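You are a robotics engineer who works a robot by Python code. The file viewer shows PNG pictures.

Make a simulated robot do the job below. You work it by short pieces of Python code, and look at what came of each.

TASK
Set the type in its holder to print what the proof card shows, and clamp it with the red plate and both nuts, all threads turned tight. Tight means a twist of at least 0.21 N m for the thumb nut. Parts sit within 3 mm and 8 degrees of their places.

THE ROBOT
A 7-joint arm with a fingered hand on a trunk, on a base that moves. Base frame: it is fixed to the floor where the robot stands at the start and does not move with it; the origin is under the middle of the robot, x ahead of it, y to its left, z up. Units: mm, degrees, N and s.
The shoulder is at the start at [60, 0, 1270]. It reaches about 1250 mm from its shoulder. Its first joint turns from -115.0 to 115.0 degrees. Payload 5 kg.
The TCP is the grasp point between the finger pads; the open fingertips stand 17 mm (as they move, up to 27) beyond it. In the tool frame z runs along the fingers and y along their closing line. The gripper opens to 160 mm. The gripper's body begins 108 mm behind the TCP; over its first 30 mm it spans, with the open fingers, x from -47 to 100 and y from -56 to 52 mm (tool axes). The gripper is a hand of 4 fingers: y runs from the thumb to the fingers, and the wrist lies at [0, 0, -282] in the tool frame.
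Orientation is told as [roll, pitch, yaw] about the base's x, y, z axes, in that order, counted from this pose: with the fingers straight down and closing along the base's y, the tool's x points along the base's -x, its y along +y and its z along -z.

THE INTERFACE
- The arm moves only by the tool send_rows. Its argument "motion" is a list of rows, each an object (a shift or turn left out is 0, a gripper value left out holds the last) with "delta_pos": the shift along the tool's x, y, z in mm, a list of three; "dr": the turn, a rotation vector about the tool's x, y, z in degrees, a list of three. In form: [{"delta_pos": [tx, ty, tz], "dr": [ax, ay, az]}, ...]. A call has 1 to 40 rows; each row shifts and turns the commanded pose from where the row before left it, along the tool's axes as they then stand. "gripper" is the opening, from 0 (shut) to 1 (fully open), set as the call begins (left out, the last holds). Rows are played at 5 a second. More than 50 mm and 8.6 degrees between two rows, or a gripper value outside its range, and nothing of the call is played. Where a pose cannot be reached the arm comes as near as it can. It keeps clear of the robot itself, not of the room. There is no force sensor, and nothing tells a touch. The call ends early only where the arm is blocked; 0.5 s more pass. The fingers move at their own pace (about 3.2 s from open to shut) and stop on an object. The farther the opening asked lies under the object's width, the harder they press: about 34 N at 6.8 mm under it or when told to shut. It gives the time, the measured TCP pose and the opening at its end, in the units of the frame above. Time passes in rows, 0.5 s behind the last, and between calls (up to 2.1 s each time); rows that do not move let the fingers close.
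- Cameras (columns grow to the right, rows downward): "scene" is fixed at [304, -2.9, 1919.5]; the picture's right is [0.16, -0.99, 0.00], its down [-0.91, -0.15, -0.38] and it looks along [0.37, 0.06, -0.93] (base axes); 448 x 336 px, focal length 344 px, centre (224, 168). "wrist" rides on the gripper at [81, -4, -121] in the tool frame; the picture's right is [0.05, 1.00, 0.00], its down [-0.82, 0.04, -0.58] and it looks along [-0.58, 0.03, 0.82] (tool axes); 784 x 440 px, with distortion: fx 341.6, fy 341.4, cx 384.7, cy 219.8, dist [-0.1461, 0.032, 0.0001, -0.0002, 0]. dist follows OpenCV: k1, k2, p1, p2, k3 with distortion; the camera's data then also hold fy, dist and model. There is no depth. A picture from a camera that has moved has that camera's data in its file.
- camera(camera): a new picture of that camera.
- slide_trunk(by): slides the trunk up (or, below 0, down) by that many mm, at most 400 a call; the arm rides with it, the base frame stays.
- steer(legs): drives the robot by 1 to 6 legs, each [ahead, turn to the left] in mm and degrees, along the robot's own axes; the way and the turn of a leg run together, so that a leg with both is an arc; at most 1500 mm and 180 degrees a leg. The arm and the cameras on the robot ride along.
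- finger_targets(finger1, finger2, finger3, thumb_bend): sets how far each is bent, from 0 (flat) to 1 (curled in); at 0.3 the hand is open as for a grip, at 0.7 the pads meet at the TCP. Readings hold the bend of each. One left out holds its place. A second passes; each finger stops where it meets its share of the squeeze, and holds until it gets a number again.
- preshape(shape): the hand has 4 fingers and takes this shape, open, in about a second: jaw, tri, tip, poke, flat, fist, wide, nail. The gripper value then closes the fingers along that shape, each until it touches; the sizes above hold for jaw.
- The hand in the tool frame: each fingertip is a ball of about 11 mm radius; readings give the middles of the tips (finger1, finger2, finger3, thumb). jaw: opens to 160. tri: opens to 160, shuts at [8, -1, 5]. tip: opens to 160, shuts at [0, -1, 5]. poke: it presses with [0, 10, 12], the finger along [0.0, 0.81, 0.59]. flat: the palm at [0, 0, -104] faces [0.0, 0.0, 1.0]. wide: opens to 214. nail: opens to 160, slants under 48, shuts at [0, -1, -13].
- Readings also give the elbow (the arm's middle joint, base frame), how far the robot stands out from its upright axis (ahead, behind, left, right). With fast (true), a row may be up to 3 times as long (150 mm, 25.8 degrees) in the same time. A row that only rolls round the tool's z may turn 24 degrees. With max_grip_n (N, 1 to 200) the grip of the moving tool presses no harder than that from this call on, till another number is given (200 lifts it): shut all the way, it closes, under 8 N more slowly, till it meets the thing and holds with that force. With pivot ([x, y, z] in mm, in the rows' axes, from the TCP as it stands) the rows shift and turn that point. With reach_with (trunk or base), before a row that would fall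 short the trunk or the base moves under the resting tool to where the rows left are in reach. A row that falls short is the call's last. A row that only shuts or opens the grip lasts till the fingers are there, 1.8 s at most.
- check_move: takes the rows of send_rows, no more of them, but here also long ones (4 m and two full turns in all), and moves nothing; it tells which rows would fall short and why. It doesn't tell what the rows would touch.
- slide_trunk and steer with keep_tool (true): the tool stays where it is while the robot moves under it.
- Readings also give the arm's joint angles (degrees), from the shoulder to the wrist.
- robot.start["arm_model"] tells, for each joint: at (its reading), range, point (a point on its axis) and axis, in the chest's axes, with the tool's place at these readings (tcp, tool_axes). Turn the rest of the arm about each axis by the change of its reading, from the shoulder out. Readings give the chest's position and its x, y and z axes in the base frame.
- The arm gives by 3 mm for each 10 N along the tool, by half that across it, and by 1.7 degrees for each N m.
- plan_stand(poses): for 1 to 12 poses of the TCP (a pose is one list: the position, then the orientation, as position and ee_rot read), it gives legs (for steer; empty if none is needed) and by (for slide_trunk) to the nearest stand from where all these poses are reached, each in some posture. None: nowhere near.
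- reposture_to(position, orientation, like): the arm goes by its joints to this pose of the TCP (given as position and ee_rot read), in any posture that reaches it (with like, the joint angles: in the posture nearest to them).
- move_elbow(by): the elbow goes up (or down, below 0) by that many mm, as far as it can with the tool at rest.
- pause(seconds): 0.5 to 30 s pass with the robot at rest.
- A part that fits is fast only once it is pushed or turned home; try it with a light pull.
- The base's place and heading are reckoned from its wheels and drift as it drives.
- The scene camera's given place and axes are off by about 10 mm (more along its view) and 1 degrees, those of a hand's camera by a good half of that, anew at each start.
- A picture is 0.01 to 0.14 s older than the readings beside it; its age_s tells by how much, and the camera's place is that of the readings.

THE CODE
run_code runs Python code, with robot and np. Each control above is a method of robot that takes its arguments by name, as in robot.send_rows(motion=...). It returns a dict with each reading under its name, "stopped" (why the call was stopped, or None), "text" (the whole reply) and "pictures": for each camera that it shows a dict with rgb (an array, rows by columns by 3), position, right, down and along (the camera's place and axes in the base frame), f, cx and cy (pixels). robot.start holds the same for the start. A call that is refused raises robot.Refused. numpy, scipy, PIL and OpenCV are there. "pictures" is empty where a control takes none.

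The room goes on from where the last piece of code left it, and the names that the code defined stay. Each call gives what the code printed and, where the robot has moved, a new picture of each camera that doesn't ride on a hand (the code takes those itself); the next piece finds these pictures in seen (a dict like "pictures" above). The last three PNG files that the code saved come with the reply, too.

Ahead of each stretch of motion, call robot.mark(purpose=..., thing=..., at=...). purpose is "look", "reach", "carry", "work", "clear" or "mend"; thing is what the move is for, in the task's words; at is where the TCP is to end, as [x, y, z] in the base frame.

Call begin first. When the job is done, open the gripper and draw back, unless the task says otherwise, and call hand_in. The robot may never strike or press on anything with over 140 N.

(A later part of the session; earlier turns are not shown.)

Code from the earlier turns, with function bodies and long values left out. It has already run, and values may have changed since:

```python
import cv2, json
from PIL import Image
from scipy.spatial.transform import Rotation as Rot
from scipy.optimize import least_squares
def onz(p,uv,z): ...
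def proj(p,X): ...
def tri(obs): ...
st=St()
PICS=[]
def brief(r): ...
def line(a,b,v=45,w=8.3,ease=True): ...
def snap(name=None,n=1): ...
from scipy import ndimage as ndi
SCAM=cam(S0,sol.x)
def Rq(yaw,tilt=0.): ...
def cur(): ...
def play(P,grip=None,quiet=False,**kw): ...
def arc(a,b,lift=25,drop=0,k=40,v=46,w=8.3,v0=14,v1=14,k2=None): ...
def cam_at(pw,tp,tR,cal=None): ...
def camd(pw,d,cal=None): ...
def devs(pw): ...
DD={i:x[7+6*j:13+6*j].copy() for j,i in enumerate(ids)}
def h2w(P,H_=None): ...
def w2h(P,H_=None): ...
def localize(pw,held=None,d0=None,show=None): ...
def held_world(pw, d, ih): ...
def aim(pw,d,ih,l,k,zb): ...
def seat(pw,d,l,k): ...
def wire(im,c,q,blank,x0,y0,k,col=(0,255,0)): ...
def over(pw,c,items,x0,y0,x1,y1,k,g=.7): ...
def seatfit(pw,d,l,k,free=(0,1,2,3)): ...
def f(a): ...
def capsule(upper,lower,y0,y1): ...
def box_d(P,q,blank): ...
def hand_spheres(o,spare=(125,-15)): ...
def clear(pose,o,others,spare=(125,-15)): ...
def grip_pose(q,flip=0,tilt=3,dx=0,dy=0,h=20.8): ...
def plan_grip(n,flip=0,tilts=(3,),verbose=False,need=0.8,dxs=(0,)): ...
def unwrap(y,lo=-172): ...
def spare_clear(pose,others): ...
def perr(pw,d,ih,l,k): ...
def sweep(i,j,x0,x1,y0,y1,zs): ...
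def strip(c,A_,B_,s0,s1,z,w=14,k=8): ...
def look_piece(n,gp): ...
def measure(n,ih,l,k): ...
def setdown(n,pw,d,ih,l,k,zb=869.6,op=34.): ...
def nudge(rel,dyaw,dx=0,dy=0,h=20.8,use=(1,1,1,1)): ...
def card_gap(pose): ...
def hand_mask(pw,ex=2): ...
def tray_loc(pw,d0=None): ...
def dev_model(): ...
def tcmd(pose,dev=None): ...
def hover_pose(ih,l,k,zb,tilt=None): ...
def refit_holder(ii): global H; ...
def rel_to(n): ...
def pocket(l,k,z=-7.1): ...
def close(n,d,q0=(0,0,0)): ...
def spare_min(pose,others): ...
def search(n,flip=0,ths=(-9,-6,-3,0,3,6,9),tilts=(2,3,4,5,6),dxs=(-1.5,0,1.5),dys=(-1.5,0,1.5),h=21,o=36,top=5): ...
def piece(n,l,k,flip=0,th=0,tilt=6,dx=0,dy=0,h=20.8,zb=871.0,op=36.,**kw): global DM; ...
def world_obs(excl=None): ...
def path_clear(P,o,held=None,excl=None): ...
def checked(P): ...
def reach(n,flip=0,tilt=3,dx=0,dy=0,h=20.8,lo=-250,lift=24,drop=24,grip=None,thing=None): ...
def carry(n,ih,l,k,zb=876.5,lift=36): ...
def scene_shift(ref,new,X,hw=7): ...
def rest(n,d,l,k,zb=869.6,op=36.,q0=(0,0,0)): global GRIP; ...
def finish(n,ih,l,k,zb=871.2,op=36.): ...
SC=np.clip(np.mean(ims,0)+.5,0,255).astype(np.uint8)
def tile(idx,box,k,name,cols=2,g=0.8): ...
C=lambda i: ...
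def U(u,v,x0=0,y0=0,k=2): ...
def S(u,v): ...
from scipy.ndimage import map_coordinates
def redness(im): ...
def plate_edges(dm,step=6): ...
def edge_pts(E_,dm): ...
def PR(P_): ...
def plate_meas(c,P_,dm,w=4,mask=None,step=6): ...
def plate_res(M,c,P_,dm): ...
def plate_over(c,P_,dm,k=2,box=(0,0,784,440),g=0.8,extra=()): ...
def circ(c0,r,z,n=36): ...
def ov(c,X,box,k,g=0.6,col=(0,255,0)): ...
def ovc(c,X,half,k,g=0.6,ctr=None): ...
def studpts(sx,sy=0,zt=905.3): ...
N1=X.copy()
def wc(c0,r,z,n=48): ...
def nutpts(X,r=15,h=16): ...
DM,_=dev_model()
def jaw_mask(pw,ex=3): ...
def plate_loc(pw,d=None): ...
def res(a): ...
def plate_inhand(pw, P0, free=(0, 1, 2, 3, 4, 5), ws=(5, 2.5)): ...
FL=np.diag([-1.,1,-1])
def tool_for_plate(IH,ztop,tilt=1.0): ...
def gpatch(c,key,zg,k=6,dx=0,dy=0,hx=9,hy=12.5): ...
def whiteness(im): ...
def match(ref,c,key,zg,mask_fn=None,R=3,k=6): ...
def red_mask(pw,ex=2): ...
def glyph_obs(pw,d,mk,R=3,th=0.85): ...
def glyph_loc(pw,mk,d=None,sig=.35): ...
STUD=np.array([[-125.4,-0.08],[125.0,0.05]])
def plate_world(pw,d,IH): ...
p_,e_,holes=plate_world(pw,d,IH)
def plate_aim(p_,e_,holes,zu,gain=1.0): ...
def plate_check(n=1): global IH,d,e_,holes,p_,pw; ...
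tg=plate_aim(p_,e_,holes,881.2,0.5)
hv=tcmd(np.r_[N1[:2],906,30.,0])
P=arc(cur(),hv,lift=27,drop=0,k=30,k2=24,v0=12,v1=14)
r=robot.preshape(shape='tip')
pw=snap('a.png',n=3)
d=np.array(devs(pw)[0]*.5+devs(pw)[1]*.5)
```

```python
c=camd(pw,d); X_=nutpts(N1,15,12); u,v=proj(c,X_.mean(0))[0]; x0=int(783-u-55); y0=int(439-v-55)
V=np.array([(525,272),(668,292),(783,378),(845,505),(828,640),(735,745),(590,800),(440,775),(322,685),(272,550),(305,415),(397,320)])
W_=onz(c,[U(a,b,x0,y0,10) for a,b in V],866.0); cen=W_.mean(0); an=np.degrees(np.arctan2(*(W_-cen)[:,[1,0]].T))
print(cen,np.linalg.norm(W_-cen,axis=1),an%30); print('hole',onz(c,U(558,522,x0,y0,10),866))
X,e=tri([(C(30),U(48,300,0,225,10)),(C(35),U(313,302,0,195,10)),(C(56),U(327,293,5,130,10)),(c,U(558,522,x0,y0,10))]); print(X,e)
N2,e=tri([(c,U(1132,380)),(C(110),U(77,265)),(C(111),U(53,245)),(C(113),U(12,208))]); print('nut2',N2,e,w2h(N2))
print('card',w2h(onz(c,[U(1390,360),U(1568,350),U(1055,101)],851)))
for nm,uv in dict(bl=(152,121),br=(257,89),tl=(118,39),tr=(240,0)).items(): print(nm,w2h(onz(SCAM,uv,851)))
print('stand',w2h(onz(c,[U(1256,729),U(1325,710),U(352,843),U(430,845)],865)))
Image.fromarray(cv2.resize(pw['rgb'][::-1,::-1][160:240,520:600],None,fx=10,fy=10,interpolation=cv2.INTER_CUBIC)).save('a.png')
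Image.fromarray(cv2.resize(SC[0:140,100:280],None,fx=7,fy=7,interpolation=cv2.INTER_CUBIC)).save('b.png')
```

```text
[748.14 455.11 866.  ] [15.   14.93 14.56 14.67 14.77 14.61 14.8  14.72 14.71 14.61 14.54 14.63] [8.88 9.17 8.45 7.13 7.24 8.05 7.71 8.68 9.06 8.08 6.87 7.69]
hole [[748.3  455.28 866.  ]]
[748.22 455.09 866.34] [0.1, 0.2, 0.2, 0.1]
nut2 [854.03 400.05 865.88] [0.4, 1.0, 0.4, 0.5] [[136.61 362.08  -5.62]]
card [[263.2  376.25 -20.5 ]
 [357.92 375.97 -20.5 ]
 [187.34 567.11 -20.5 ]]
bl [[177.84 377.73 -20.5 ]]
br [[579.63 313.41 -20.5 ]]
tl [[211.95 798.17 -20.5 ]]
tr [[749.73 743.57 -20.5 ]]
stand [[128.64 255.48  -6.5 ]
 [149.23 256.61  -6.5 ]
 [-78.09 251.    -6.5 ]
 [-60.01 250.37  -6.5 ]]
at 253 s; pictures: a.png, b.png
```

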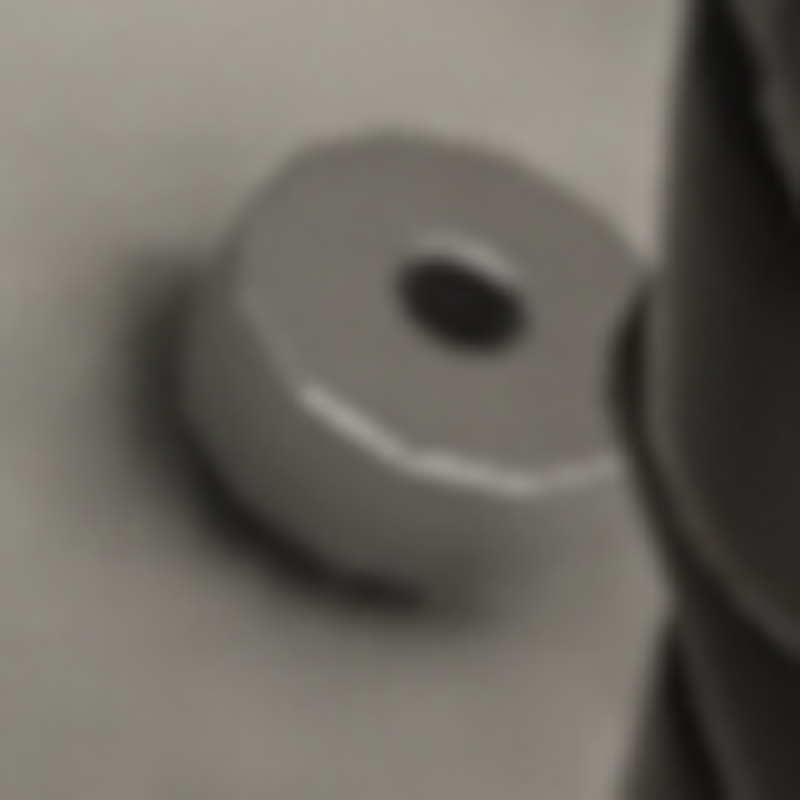

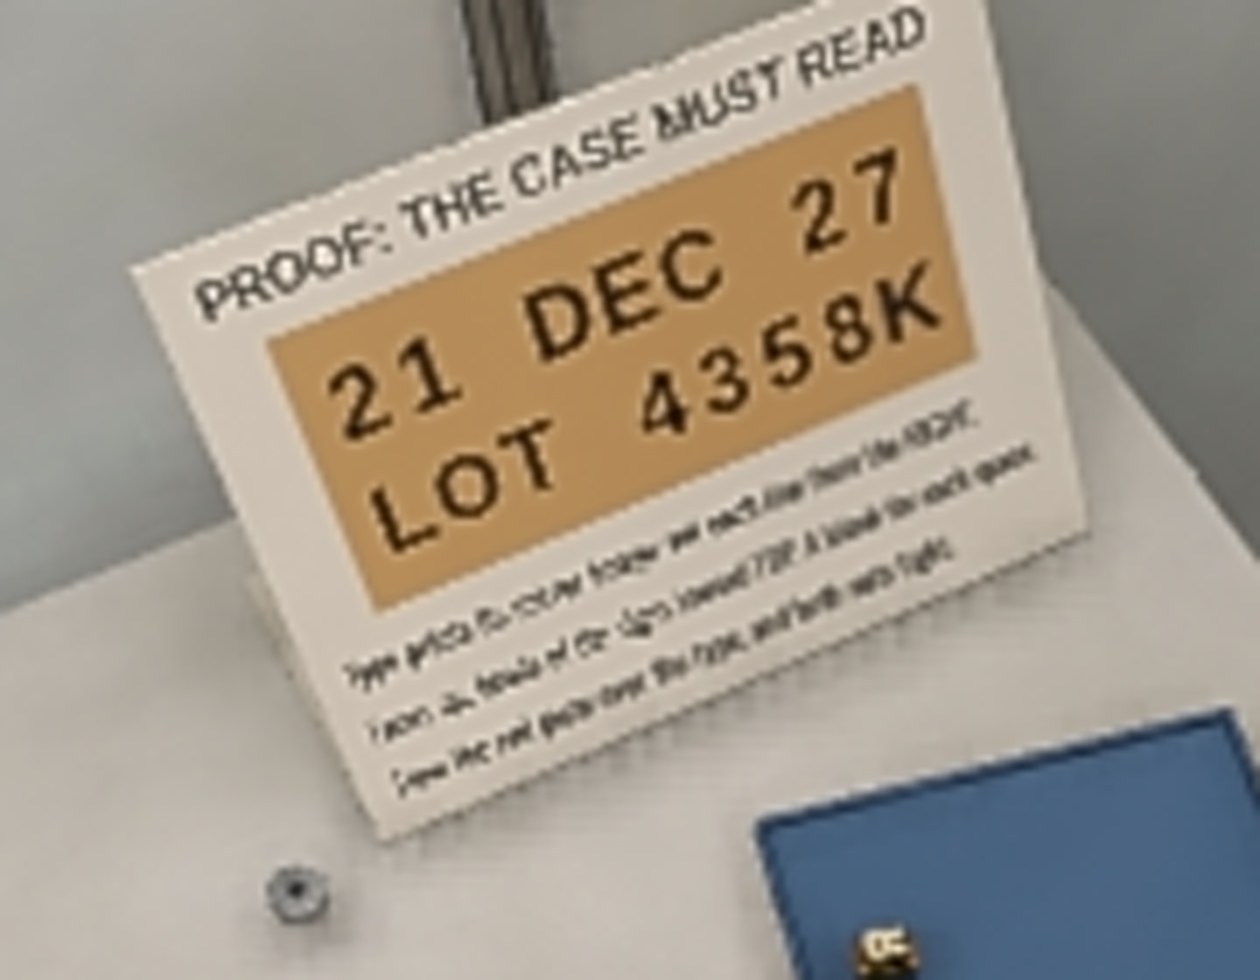

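```python
N1=np.array([748.2,455.1,866.2]); DD[114]=d
gp=np.r_[N1[:2],868.6,23.,0]; tg=gp.copy(); tg[:3]-=0.7*d[:3]+0.3*DM(gp); print(tg)
r=play(line(cur(),tg,v=6),grip=40/160); print(r['fingertips'])
pw=snap(n=3); d=np.array(devs(pw)[0]*.5+devs(pw)[1]*.5); print(d,devs(pw))
c=camd(pw,d)
Image.fromarray(ovc(c,nutpts(N1,15,12),70,8,1.0)).save('b.png')
def nut_edges(c,q,r=14.75,w=1.5):
    # q: x,y,ztop,phase(deg of a vertex); returns edge observations of the top face outline and of the bore
    g=cv2.GaussianBlur(c['rgb'].astype(np.float32).mean(2),(0,0),0.6); ts=np.arange(-w-.8,w+.81,.05); out=[]
    o=np.array(c['position'])[:2]-q[:2]; o/=np.linalg.norm(o)
    for j in range(12):
        a=np.radians(q[3]+15+30*j); n_=np.array([np.cos(a),np.sin(a),0]); t_=np.array([-n_[1],n_[0],0]); near=n_[:2]@o
        for s_ in(-2,0,2):
            P0=q[:3]+n_*r*np.cos(np.radians(15))+t_*s_
            uv=np.stack([proj(c,P0+ts[:,None]*n_+k*t_) for k in(-.7,0,.7)]); v=map_coordinates(g,[uv[...,1],uv[...,0]],order=1).mean(0)
            if near>0.3: sc_=-ndi.gaussian_filter1d(v,8,order=2)*400; typ=1
            else: sc_=np.abs(ndi.gaussian_filter1d(v,4,order=1))*20; typ=0
            k=16+np.argmax(sc_[16:-16])
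            if sc_[k]>6 and k not in(16,len(ts)-17): out.append([j,s_,typ,*uv[1,k],sc_[k]])
    return np.array(out)
def nut_res(M,c,q,r):
    a=np.radians(q[3]+15+30*M[:,0]); W_=onz(c,M[:,3:5],q[2])-q[:3]
    return W_[:,0]*np.cos(a)+W_[:,1]*np.sin(a)-r*np.cos(np.radians(15))
def nut_fit(c,q,freez=False,r=14.75,ws=(2,1),mask=None):
    q=np.array(q,float)
    for w in ws:
        M=nut_edges(c,q,r,w)
        if mask is not None: M=M[mask[M[:,4].round().astype(int),M[:,3].round().astype(int)]==0]
        fr=[0,1,2,3] if freez else [0,1,3]
        def f_(a):
            q2=q.copy(); q2[fr]=a; return nut_res(M,c,q2,r)/.12
        sol=least_squares(f_,q[fr],loss='cauchy'); q[fr]=sol.x
    r_=nut_res(M,c,q,r); return q,M,float(np.median(np.abs(r_))),float(np.median(r_))
c114=C(114); print(nut_fit(c114,[*N1,8])[::2],nut_fit(c114,[*N1,8],True)[::2],nut_fit(c114,[*N1,8])[3])
q,M,e,b=nut_fit(c,[*N1,8]); print(q,len(M),e,b); q2,M,e,b=nut_fit(c,[*N1,8],True); print(q2,e)
print('rel',(q[:3]-c['Tp'])@c['TR'])
```

```text
[747.37 454.55 868.01  23.     0.  ]
t 254.9 pos [749.7, 456.1, 869.9] rot [0.1, 0.1, 22.8] w 55.3 stop None | cmd [747.37 454.55 868.01] 23.0 | j [-20.0, 67.1, 24.5, 70.4, -30.4, 48.8, -61.6]
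[[30.1, 123.8, -14.4], [0.0, 32.3, 7.6], [-30.9, 125.0, -14.7], [0.4, -46.3, 5.1]]
pic 115
[ 2.4   0.99  1.9   0.01  0.09 -0.2 ] (array([ 2.33,  1.55,  1.89,  0.05,  0.13, -0.2 ]), array([ 2.46,  0.44,  1.91, -0.04,  0.04, -0.21]))
(array([748.15, 455.33, 866.2 ,   7.57]), 0.13032895844260395) (array([748.78, 455.61, 864.7 ,   8.13]), 0.040431484743061574) -0.13032895844260395
[749.02 454.52 866.2    8.8 ] 36 0.06257076764970648 0.033131651165321685
[748.82 454.4  866.55   8.94] 0.05592256737035228
rel [ 1.08 -0.66  3.71]
at 255 s; pictures: scene, b.png
```

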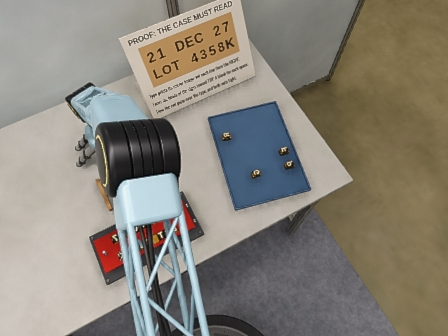

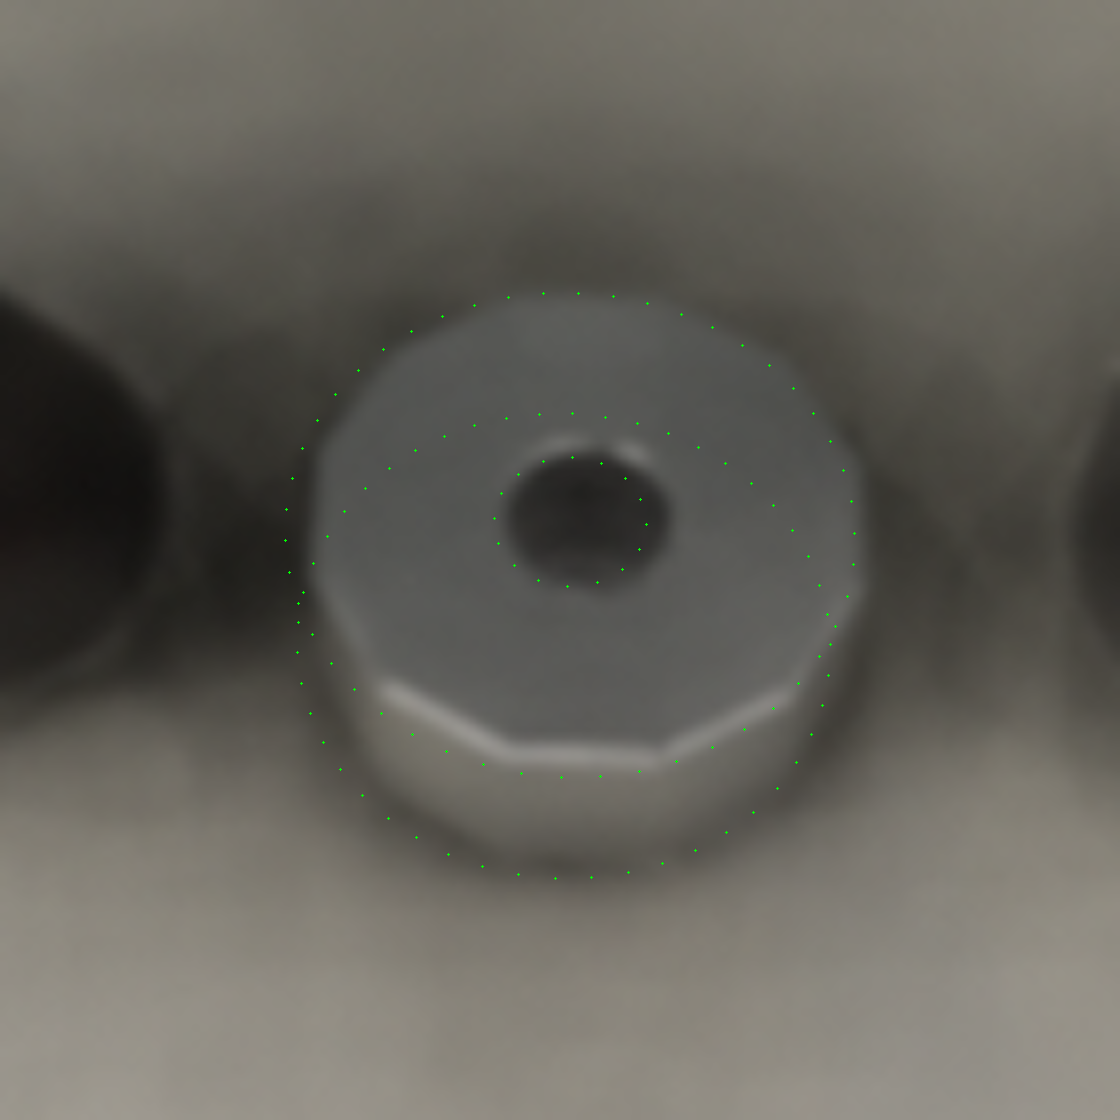

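```python
a=cur(); a[:3]+=Rq(a[3],0)@np.array([1.0,-0.3,1.4]); play([a])
r=play([cur()],grip=0.08,max_grip_n=12); print(r['fingertips'],r['bend'])
def nut_inhand(pw,q0=(0,0,-2.4,15),freez=False):
    c=cam_at(pw,np.zeros(3),FL); q,M,e,b=nut_fit(c,q0,freez,mask=hand_mask(pw,-1.5)); print('nut in hand',q,len(M),round(e,2),round(b,2)); return q,c,M
def nutpoly(q,r=14.75,h=12):
    an=np.radians(q[3]+30*np.arange(13)); V_=np.c_[q[0]+r*np.cos(an),q[1]+r*np.sin(an),np.full(13,q[2])]
    T_=np.vstack([np.linspace(V_[i],V_[i+1],5)[:-1] for i in range(12)]); return np.vstack([T_,T_[::2]-[0,0,h],wc(q,4.4,q[2],16)])
pw=snap(n=3); print(devs(pw)); NH,c,M=nut_inhand(pw); NH2,_,_=nut_inhand(pw,NH,True)
Image.fromarray(ovc(c,nutpoly(NH),70,8,0.8)).save('b.png')
```

```text
t 255.7 pos [748.7, 454.8, 867.8] rot [0.1, 0.0, 22.8] w 40.4 stop None | cmd [746.57 453.88 866.61] 23.0 | j [-20.0, 67.0, 24.4, 70.7, -30.5, 48.5, -61.5]
t 256.4 pos [748.0, 453.9, 871.0] rot [0.1, 0.0, 22.8] w 21.7 stop None | cmd [746.57 453.88 866.61] 23.0 | j [-20.0, 67.0, 24.4, 70.8, -30.5, 48.6, -61.5]
[[29.9, 125.2, -15.6], [0.2, 21.9, 7.1], [-30.9, 125.0, -14.7], [0.0, -26.4, 4.6]] [0.01, 0.63, 0.02, 0.64]
pic 116
(array([ 1.43,  0.02,  4.39,  0.09,  0.04, -0.2 ]), array([ 2.33,  2.42,  2.89,  0.04, -0.14, -0.17]))
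nut in hand [-0.29 -0.16 -2.4  17.2 ] 31 0.08 -0.07
nut in hand [ 0.19 -0.09 -3.1  17.43] 31 0.08 -0.02
at 256 s; pictures: scene, b.png
```

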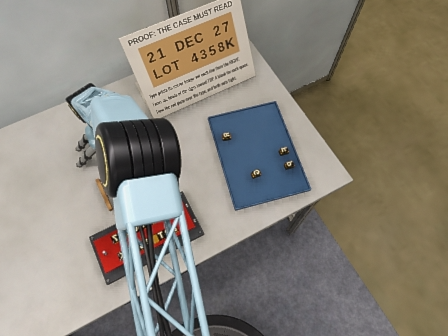

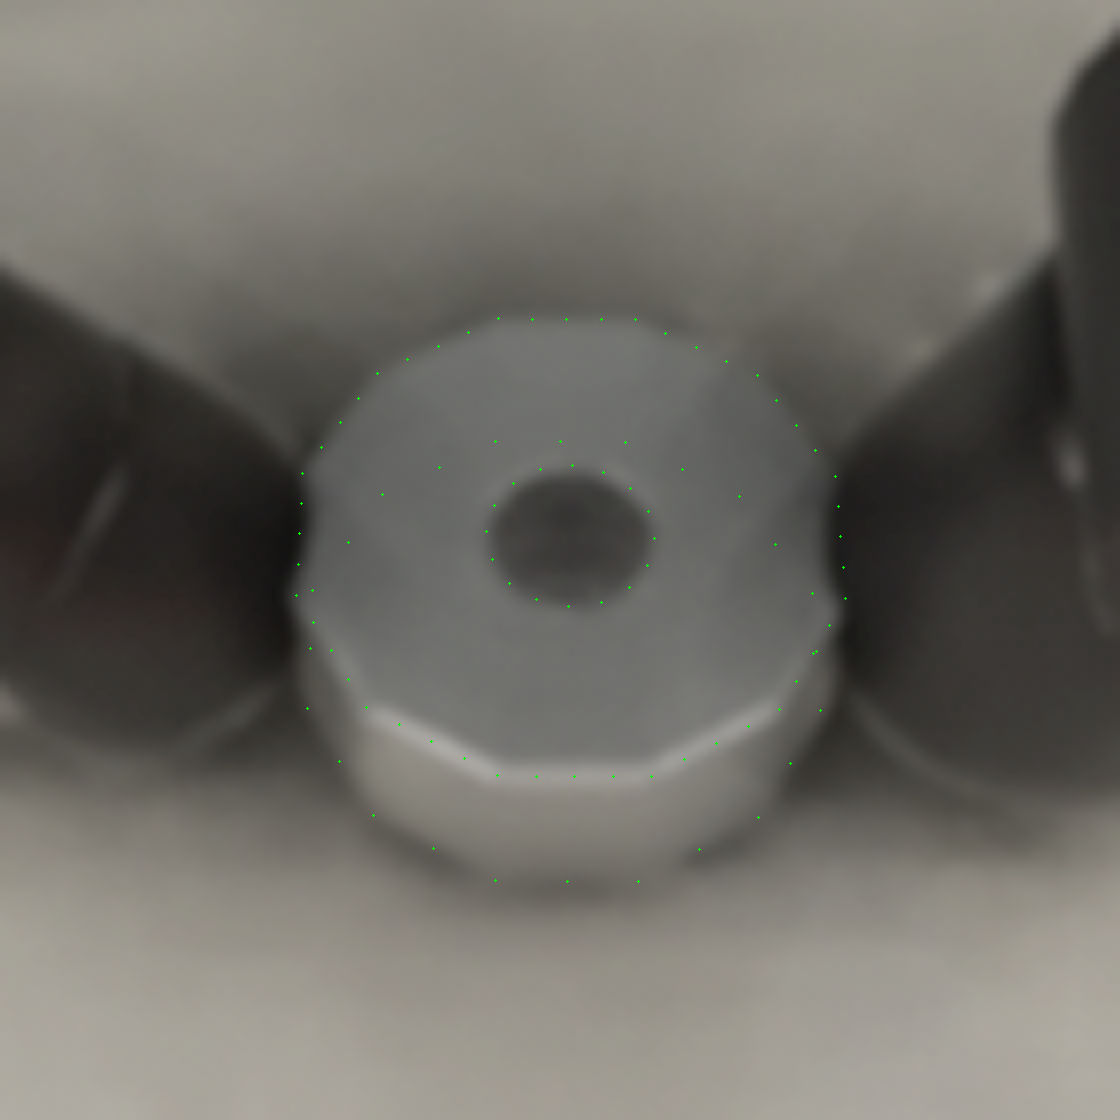

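```python
NH=np.array([0.1,-0.1,-3.0,17.3])
def stud_w(i,z=905.2): return np.r_[h2w([*STUD[i],0])[0,:2],z]
tg=tcmd(np.r_[stud_w(0,935.),113.,0]); print(tg)
P=arc(cur(),tg,lift=26,drop=0,k=50,k2=26,v=42,v0=7,v1=10); print(np.round(P,1)); checked(P)
robot.mark(purpose='carry',thing='thumb nut',at=[float(v) for v in stud_w(0,922)])
r=play(P); print(r['fingertips'])
pw=snap('a.png',n=3); NH1,c,M=nut_inhand(pw,NH); NH2,_,_=nut_inhand(pw,NH1,True)
d,O=glyph_loc(pw,red_mask(pw)|hand_mask(pw)); DD[len(PICS)-1]=d; print(np.round(O[:,5:],2).tolist())
c=camd(pw,d)
X=np.vstack([circ(STUD[0],4,886.5),circ(STUD[0],4,895),circ(STUD[0],4.7,886.5)])
Image.fromarray(ovc(c,X,70,8,0.8)).save('b.png')
```

```text
[406.77 382.   934.21 113.     0.  ]
[[746.6 453.9 876.5  23.    0. ]
 [745.8 453.7 896.7  24.3   0. ]
 [727.1 449.8 912.3  32.1   0. ]
 [699.  443.8 922.4  39.9   0. ]
 [667.1 437.1 929.8  47.6   0. ]
 [633.3 429.9 935.4  55.4   0. ]
 [598.5 422.6 939.8  63.2   0. ]
 [563.3 415.1 943.   70.9   0. ]
 [528.4 407.7 945.1  78.7   0. ]
 [494.2 400.5 946.1  86.5   0. ]
 [461.7 393.6 945.8  94.3   0. ]
 [434.  387.8 943.9 101.6   0. ]
 [415.  383.7 940.3 107.7   0. ]
 [406.8 382.  934.2 113.    0. ]]
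t 259.7 pos [408.1, 383.2, 934.4] rot [0.2, -0.1, 112.9] w 26.1 stop None | cmd [406.77 382.   934.21] 113.0 | j [-15.7, 44.5, 37.9, 125.1, -57.8, 30.3, -104.1]
[[30.8, 96.8, 5.4], [-0.7, 21.9, 6.0], [-30.1, 94.7, 4.1], [0.5, -26.4, 4.2]]
pic 117
nut in hand [ 0.1  -0.69 -3.   19.67] 24 0.23 -0.23
nut in hand [ 3.54 -0.6  -7.5  19.33] 33 0.06 -0.02
glyph loc [ 1.21  0.5  -0.64  0.13  0.19 -0.09] sd [0.14 0.15 0.46 0.11 0.11 0.09] n 4 rms px [0.16 0.12] read [1.33 1.2  0.19] cam [1.63 1.55 0.68]
[[0.97, 1.0, 8.0], [0.96, 1.0, 9.0], [0.98, 2.0, 8.0], [0.98, 2.0, 9.0]]
at 260 s; pictures: scene, a.png, b.png
```

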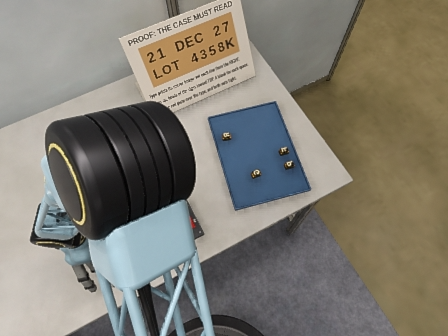

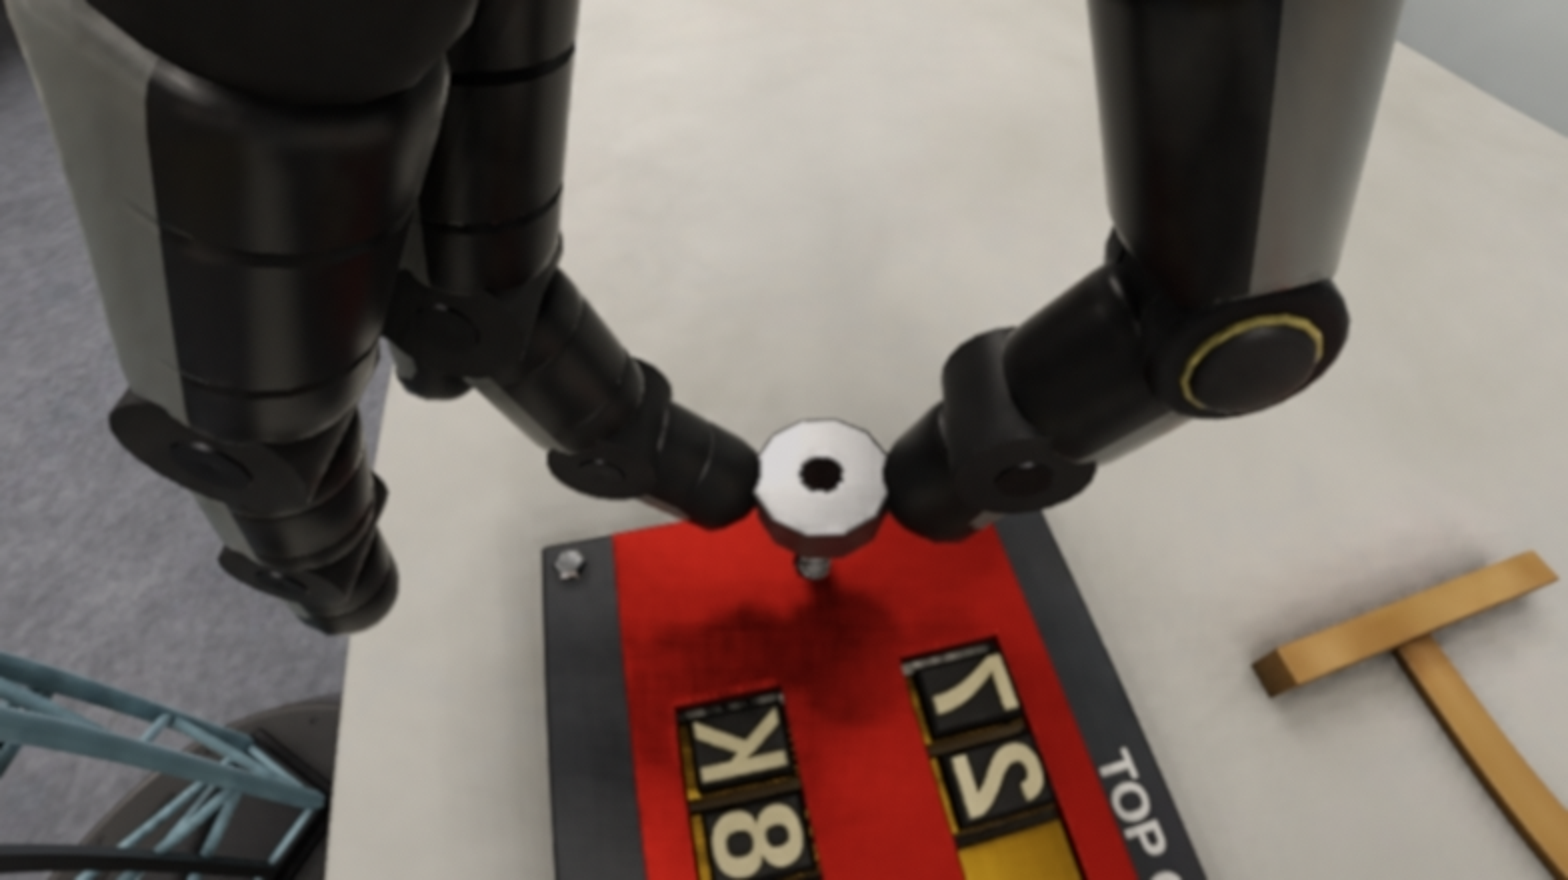

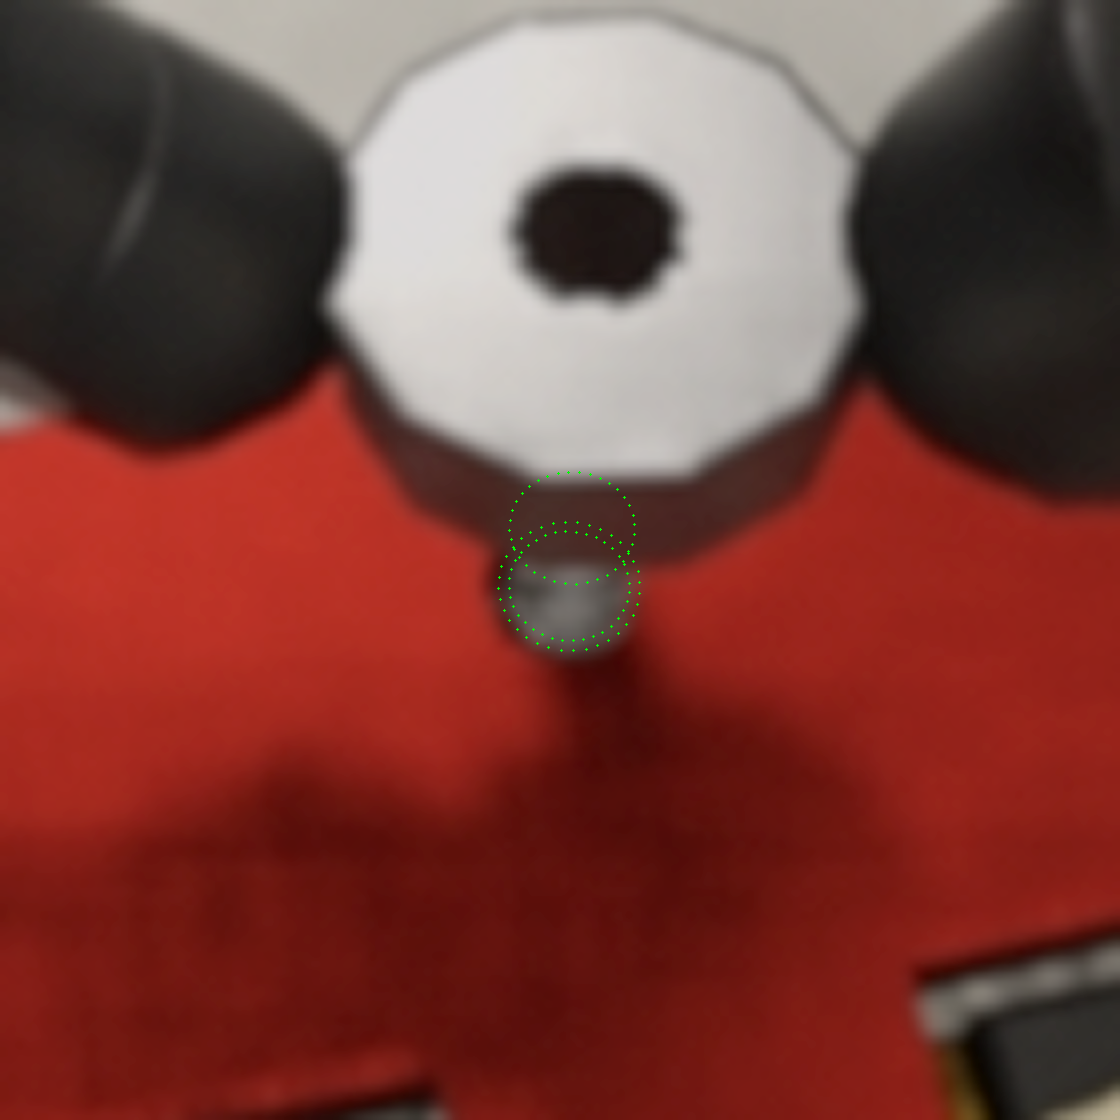

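```python
def box_of(c,X,half):
    u,v=proj(c,np.mean(X,0))[0]; return int(np.clip(783-u-half,0,784-2*half)),int(np.clip(439-v-half,0,440-2*half))
tile([116,117],(365,195,455,295),9,'a.png',g=0.8)
ct=cam_at(PICS[117],np.zeros(3),FL)
Image.fromarray(np.hstack([ov(cam_at(PICS[i],np.zeros(3),FL),nutpoly(NH),(365,195,455,295),9,0.8) for i in(116,117)])).save('b.png')
```

```text
at 260 s; pictures: a.png, b.png
```

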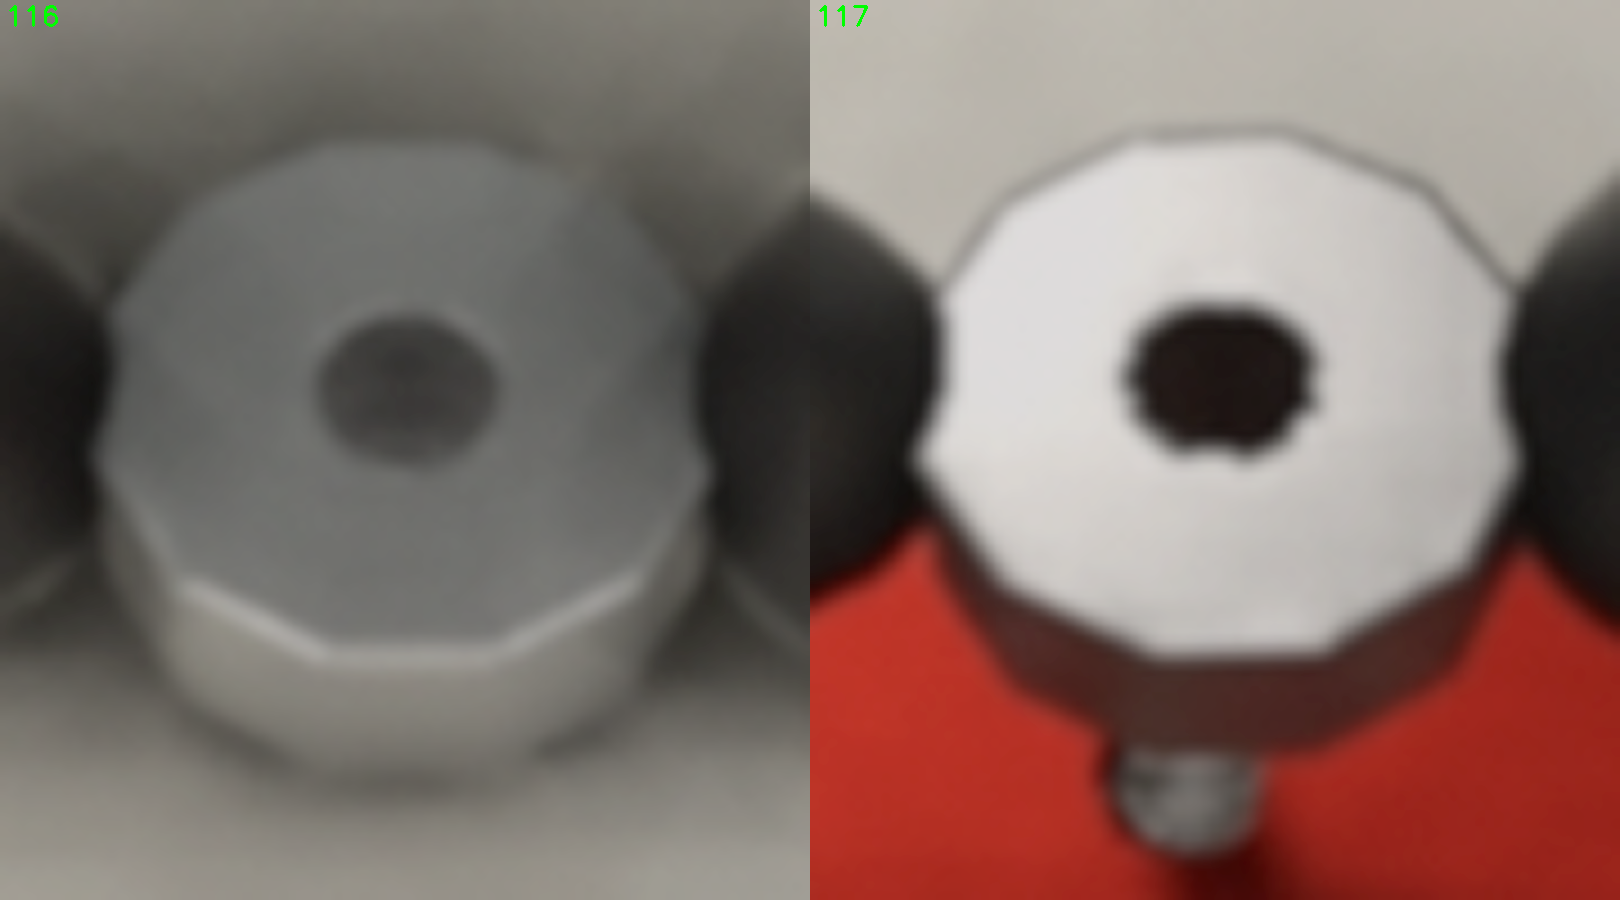

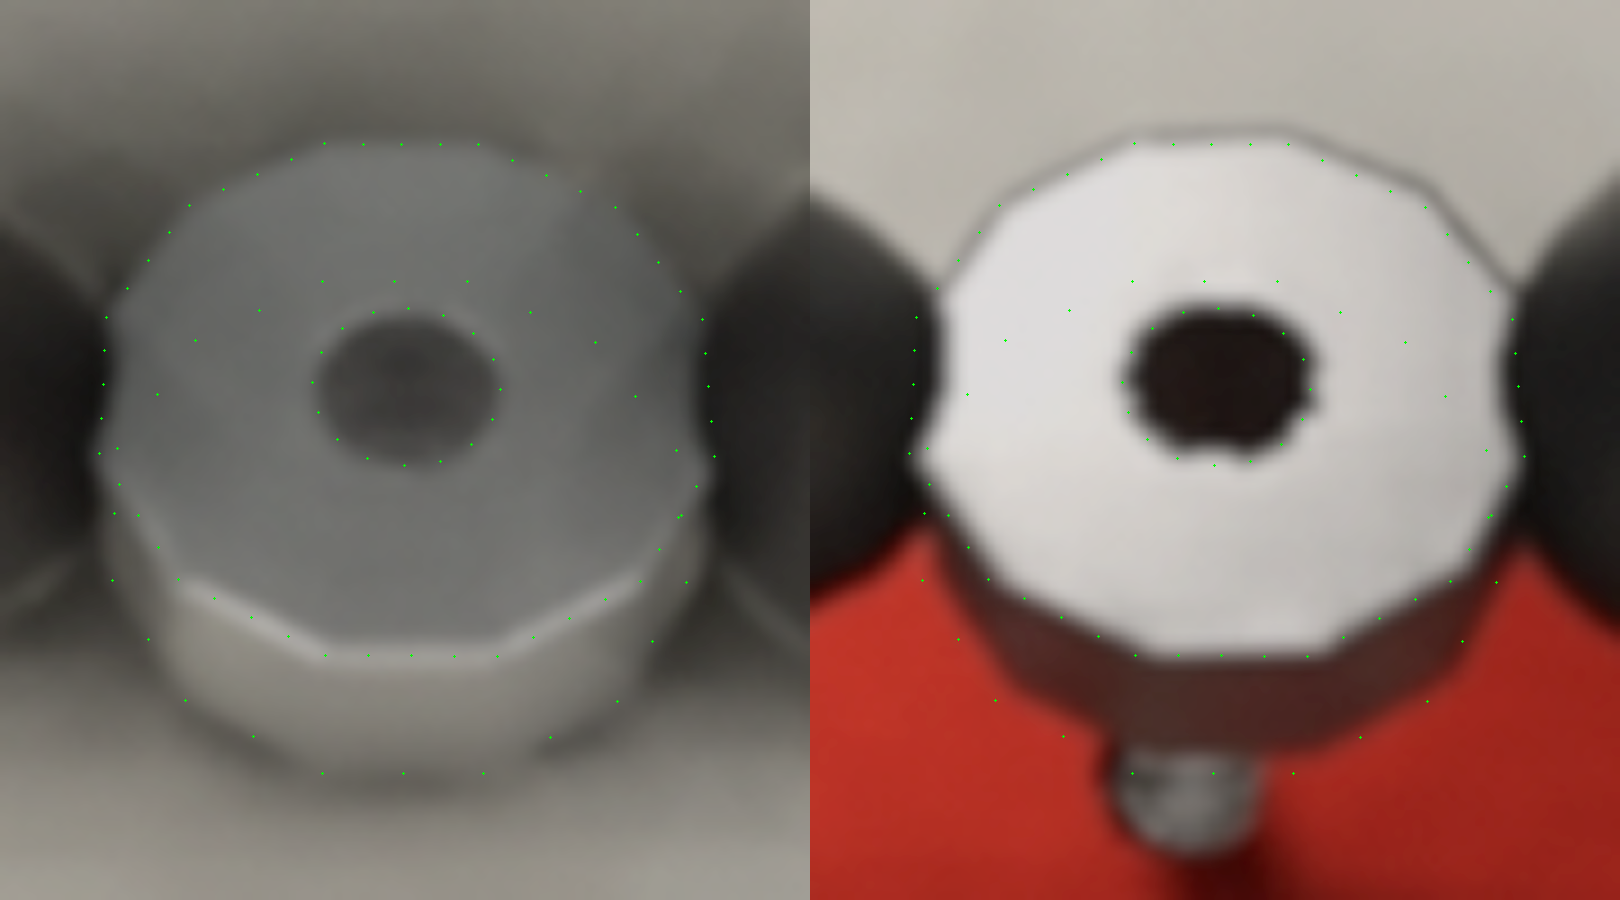

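```python
def nut6(q,r=14.75,h=12):
    an=np.radians(30*np.arange(12)); R_=Rot.from_euler('zxy',[q[3],q[4],q[5]],degrees=True).as_matrix()
    V_=np.c_[r*np.cos(an),r*np.sin(an),np.zeros(12)]; return np.vstack([V_,V_-[0,0,h]])@R_.T+q[:3],R_
def nut_pts_fit(pw,top,bot,org,q0,h=12,freeh=False):
    c=cam_at(pw,np.zeros(3),FL); T_=np.array([U(a,b,*org) for a,b in top]); B_=np.array([U(a,b,*org) for a,b in bot])
    uv=proj(c,nut6(q0)[0]); it=[np.argmin(np.linalg.norm(uv[:12]-t,axis=1)) for t in T_]; ib=[12+np.argmin(np.linalg.norm(uv[12:]-t,axis=1)) for t in B_]
    def f_(a):
        uv=proj(c,nut6(a[:6],h=a[6] if freeh else h)[0]); return np.r_[(uv[it]-T_).ravel()/.4,(uv[ib]-B_).ravel()/.4,(a[2]-q0[2])/.5,(a[6]-h)/3,a[4:6]/(0.3 if freeh else 10)]
    sol=least_squares(f_,np.r_[q0,h],loss='soft_l1'); print(sol.x,np.sqrt(np.diag(np.linalg.inv(sol.jac.T@sol.jac))),sol.fun[:-4].std()*.4); return sol.x
q116=nut_pts_fit(PICS[116],[(325,143),(478,143),(612,200),(702,318),(714,465),(640,580),(500,657),(322,658),(183,583),(97,455),(108,318),(190,205)],[(180,690),(322,772),(485,772),(625,695)],(365,195,9),np.r_[NH,0,0],freeh=True)
q117=nut_pts_fit(PICS[117],[(320,137),(480,128),(618,187),(708,297),(714,465),(660,570),(525,660),(343,663),(190,588),(102,462),(128,295),(193,203)],[(205,688),(512,754),(647,677)],(365,195,9),np.r_[NH,0,0],h=q116[6])
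R_=nut6(q117)[1]; mouth=q117[:3]+R_@[0,0,-16]; print('mouth in F',mouth)
c=camd(pw,d); mw=c['Tp']+c['TR']@FL@mouth; print('mouth world',mw,'err holder',w2h(mw)[0,:2]-STUD[0],'err F',(mw-stud_w(0))@(c['TR']@FL))
# stud seen directly
print(onz(c,U(1190-810,790,365,195,9),886.5),stud_w(0))
```

```text
[-0.1  -0.1  -2.76 17.4  -0.02 -0.11 11.36] [0.25 0.06 0.39 0.25 0.28 0.29 0.35] 0.3572291139059139
[ 0.24 -0.52 -2.78 18.96 -1.57 -3.15 11.36] [0.25 0.08 0.42 0.36 0.85 0.66 3.  ] 0.9298582233369175
mouth in F [  1.12  -0.96 -18.75]
mouth world [408.36 383.95 914.82] err holder [0.27 1.09] err F [ 0.05 -1.1   9.62]
[[407.78 382.65 886.5 ]] [407.34 383.49 905.2 ]
at 260 s; pictures: none, as the robot has not moved
```

```python
def nut_mask(pw,q=(0,0,-3)):
    m=np.zeros((440,784),np.uint8); c=cam_at(pw,np.zeros(3),FL)
    uv=proj(c,np.vstack([wc(q,17,q[2]+2),wc(q,17,q[2]-17)])); cv2.fillConvexPoly(m,cv2.convexHull(uv.round().astype(np.int32)),1); return m
def look(n=2,name='a.png'):
    global pw,d,c
    pw=snap(n=n); d,O=glyph_loc(pw,red_mask(pw)|hand_mask(pw)|nut_mask(pw)); DD[len(PICS)-1]=d; c=camd(pw,d)
    RF=c['TR']@FL; s=(stud_w(SI)-c['Tp'])@RF; print('TCP',c['Tp'],'stud top in F',s)
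    return s
SI=0
a=cur(); a[:3]+=Rq(a[3],0)@FL@np.array([0.1,0.85,0]); b=a.copy(); a[2]-=6; b[2]-=12.2
play([a]+line(a,b,v=2.1,ease=False))
s=look(3); tile([len(PICS)-2,len(PICS)-1],(365,195,455,295),9,'a.png',g=0.8)
```

```text
t 260.9 pos [406.3, 383.7, 922.0] rot [-0.1, -0.2, 112.9] w 26.1 stop None | cmd [405.95 381.76 922.01] 113.0 | j [-17.3, 45.2, 36.1, 125.1, -59.7, 29.0, -102.1]
pic 118
glyph loc [ 1.64  1.47 -0.39  0.15 -0.13 -0.21] sd [0.13 0.13 0.39 0.12 0.12 0.1 ] n 4 rms px [0.12 0.16] read [ 0.35  1.94 -0.01] cam [1.95 2.51 1.2 ]
TCP [407.59 383.23 921.62] stud top in F [  0.31   0.18 -16.42]
at 261 s; pictures: scene, a.png
```

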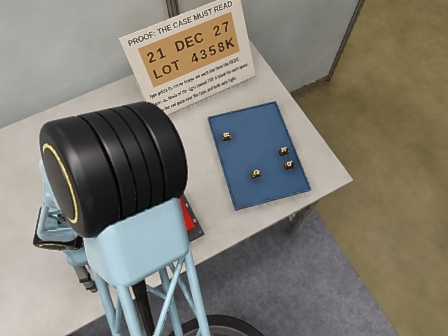

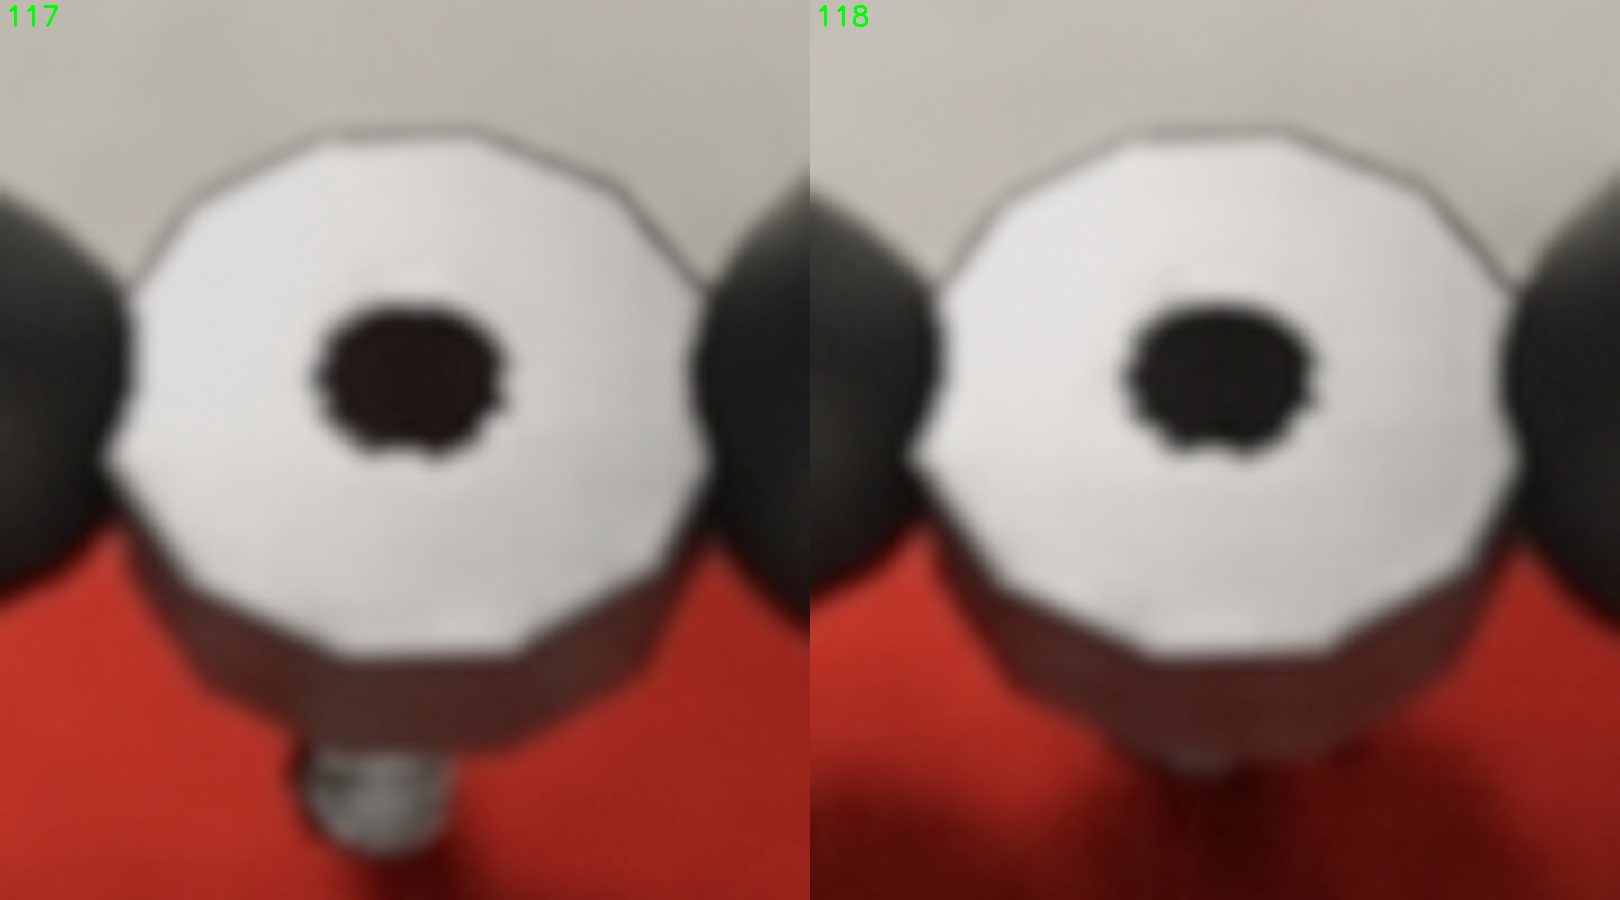

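```python
b=cur(); b[:3]+=Rq(b[3],0)@FL@np.array([-0.2,0.5,-3.5])
play(line(cur(),b,v=1.8,ease=False))
s=look(3); tile([len(PICS)-2,len(PICS)-1],(365,195,455,295),9,'a.png',g=0.8)
```

```text
t 261.7 pos [406.3, 382.9, 918.6] rot [-0.2, -0.2, 112.9] w 26.1 stop None | cmd [405.57 381.38 918.51] 113.0 | j [-17.7, 45.4, 35.6, 125.2, -60.3, 28.5, -101.5]
pic 119
glyph loc [ 0.79  1.33 -0.55  0.17 -0.17 -0.19] sd [0.12 0.13 0.37 0.12 0.12 0.09] n 4 rms px [0.12 0.15] read [0.73 1.52 0.09] cam [1.17 2.99 0.19]
TCP [406.35 382.71 917.96] stud top in F [  0.32  -1.16 -12.76]
at 262 s; pictures: scene, a.png
```

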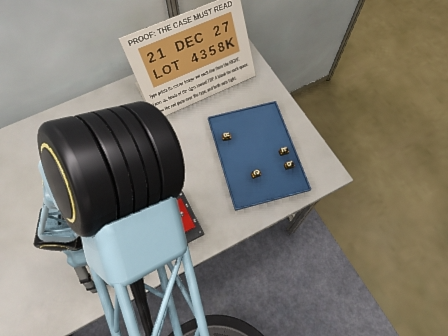

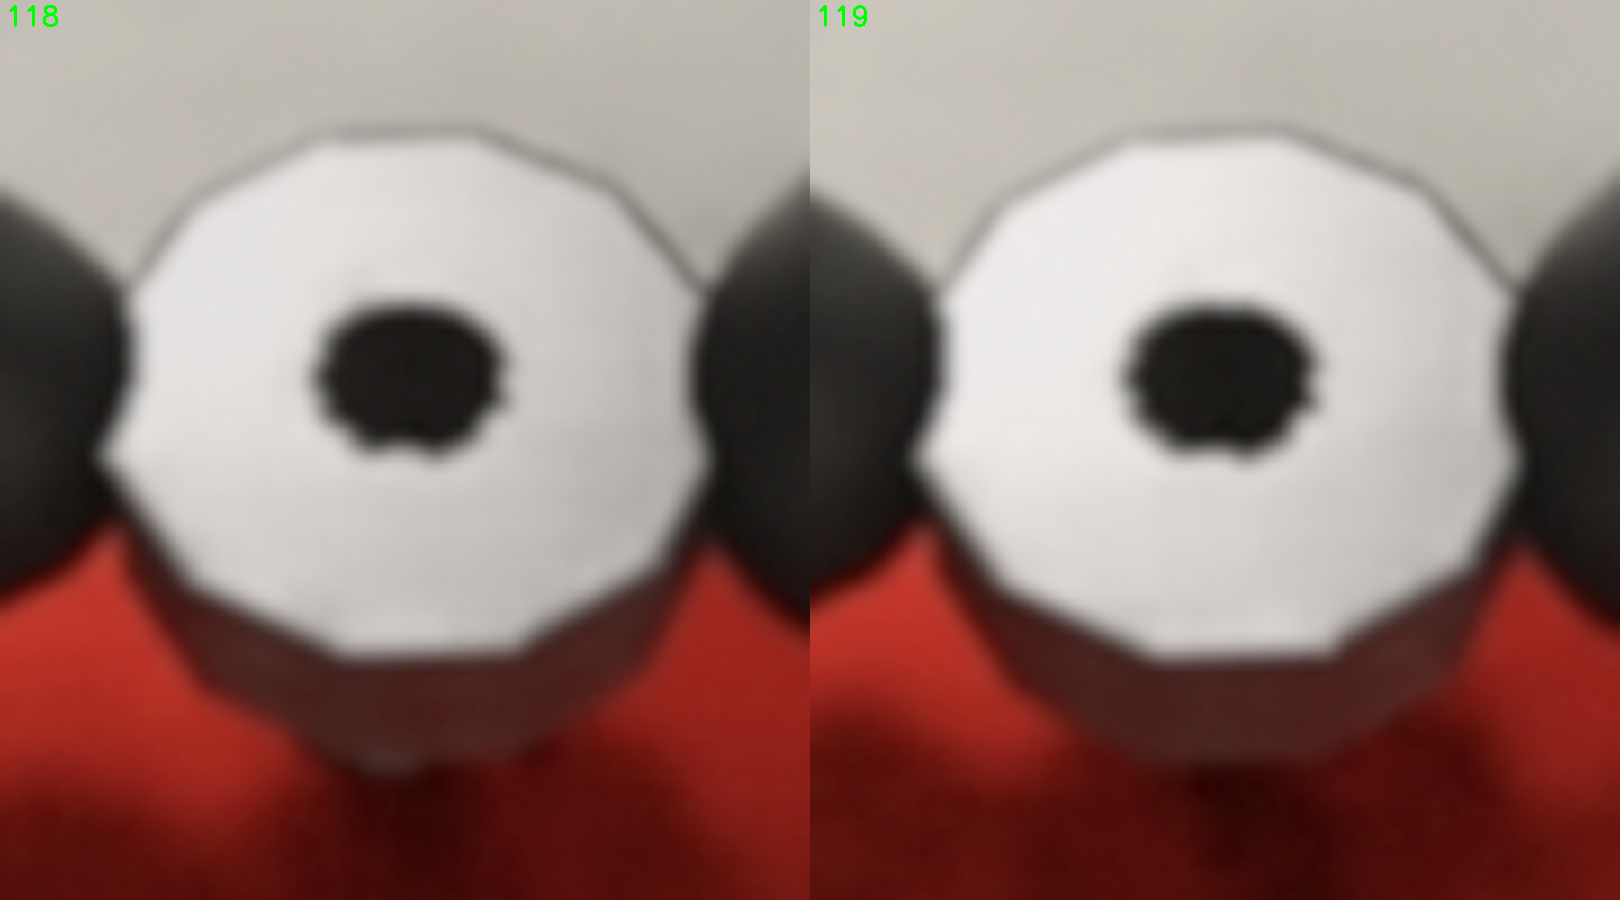

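```python
b=cur(); b[:3]+=Rq(b[3],0)@FL@np.array([0,-0.5,-3.8])
play(line(cur(),b,v=1.9,ease=False))
s=look(3); tile([len(PICS)-2,len(PICS)-1],(365,195,455,295),9,'a.png',g=0.8)
```

```text
t 262.8 pos [408.8, 381.8, 914.8] rot [-0.1, -0.2, 112.9] w 26.1 stop None | cmd [406.03 381.58 914.71] 113.0 | j [-17.9, 45.8, 35.3, 125.0, -60.6, 28.3, -101.4]
pic 120
glyph loc [ 1.67  0.95  0.03  0.17 -0.1  -0.18] sd [0.11 0.12 0.34 0.12 0.12 0.09] n 4 rms px [0.07 0.14] read [2.77 0.22 0.09] cam [3.14 2.29 0.83]
TCP [407.69 382.52 914.74] stud top in F [ 1.01 -0.02 -9.54]
at 263 s; pictures: scene, a.png
```

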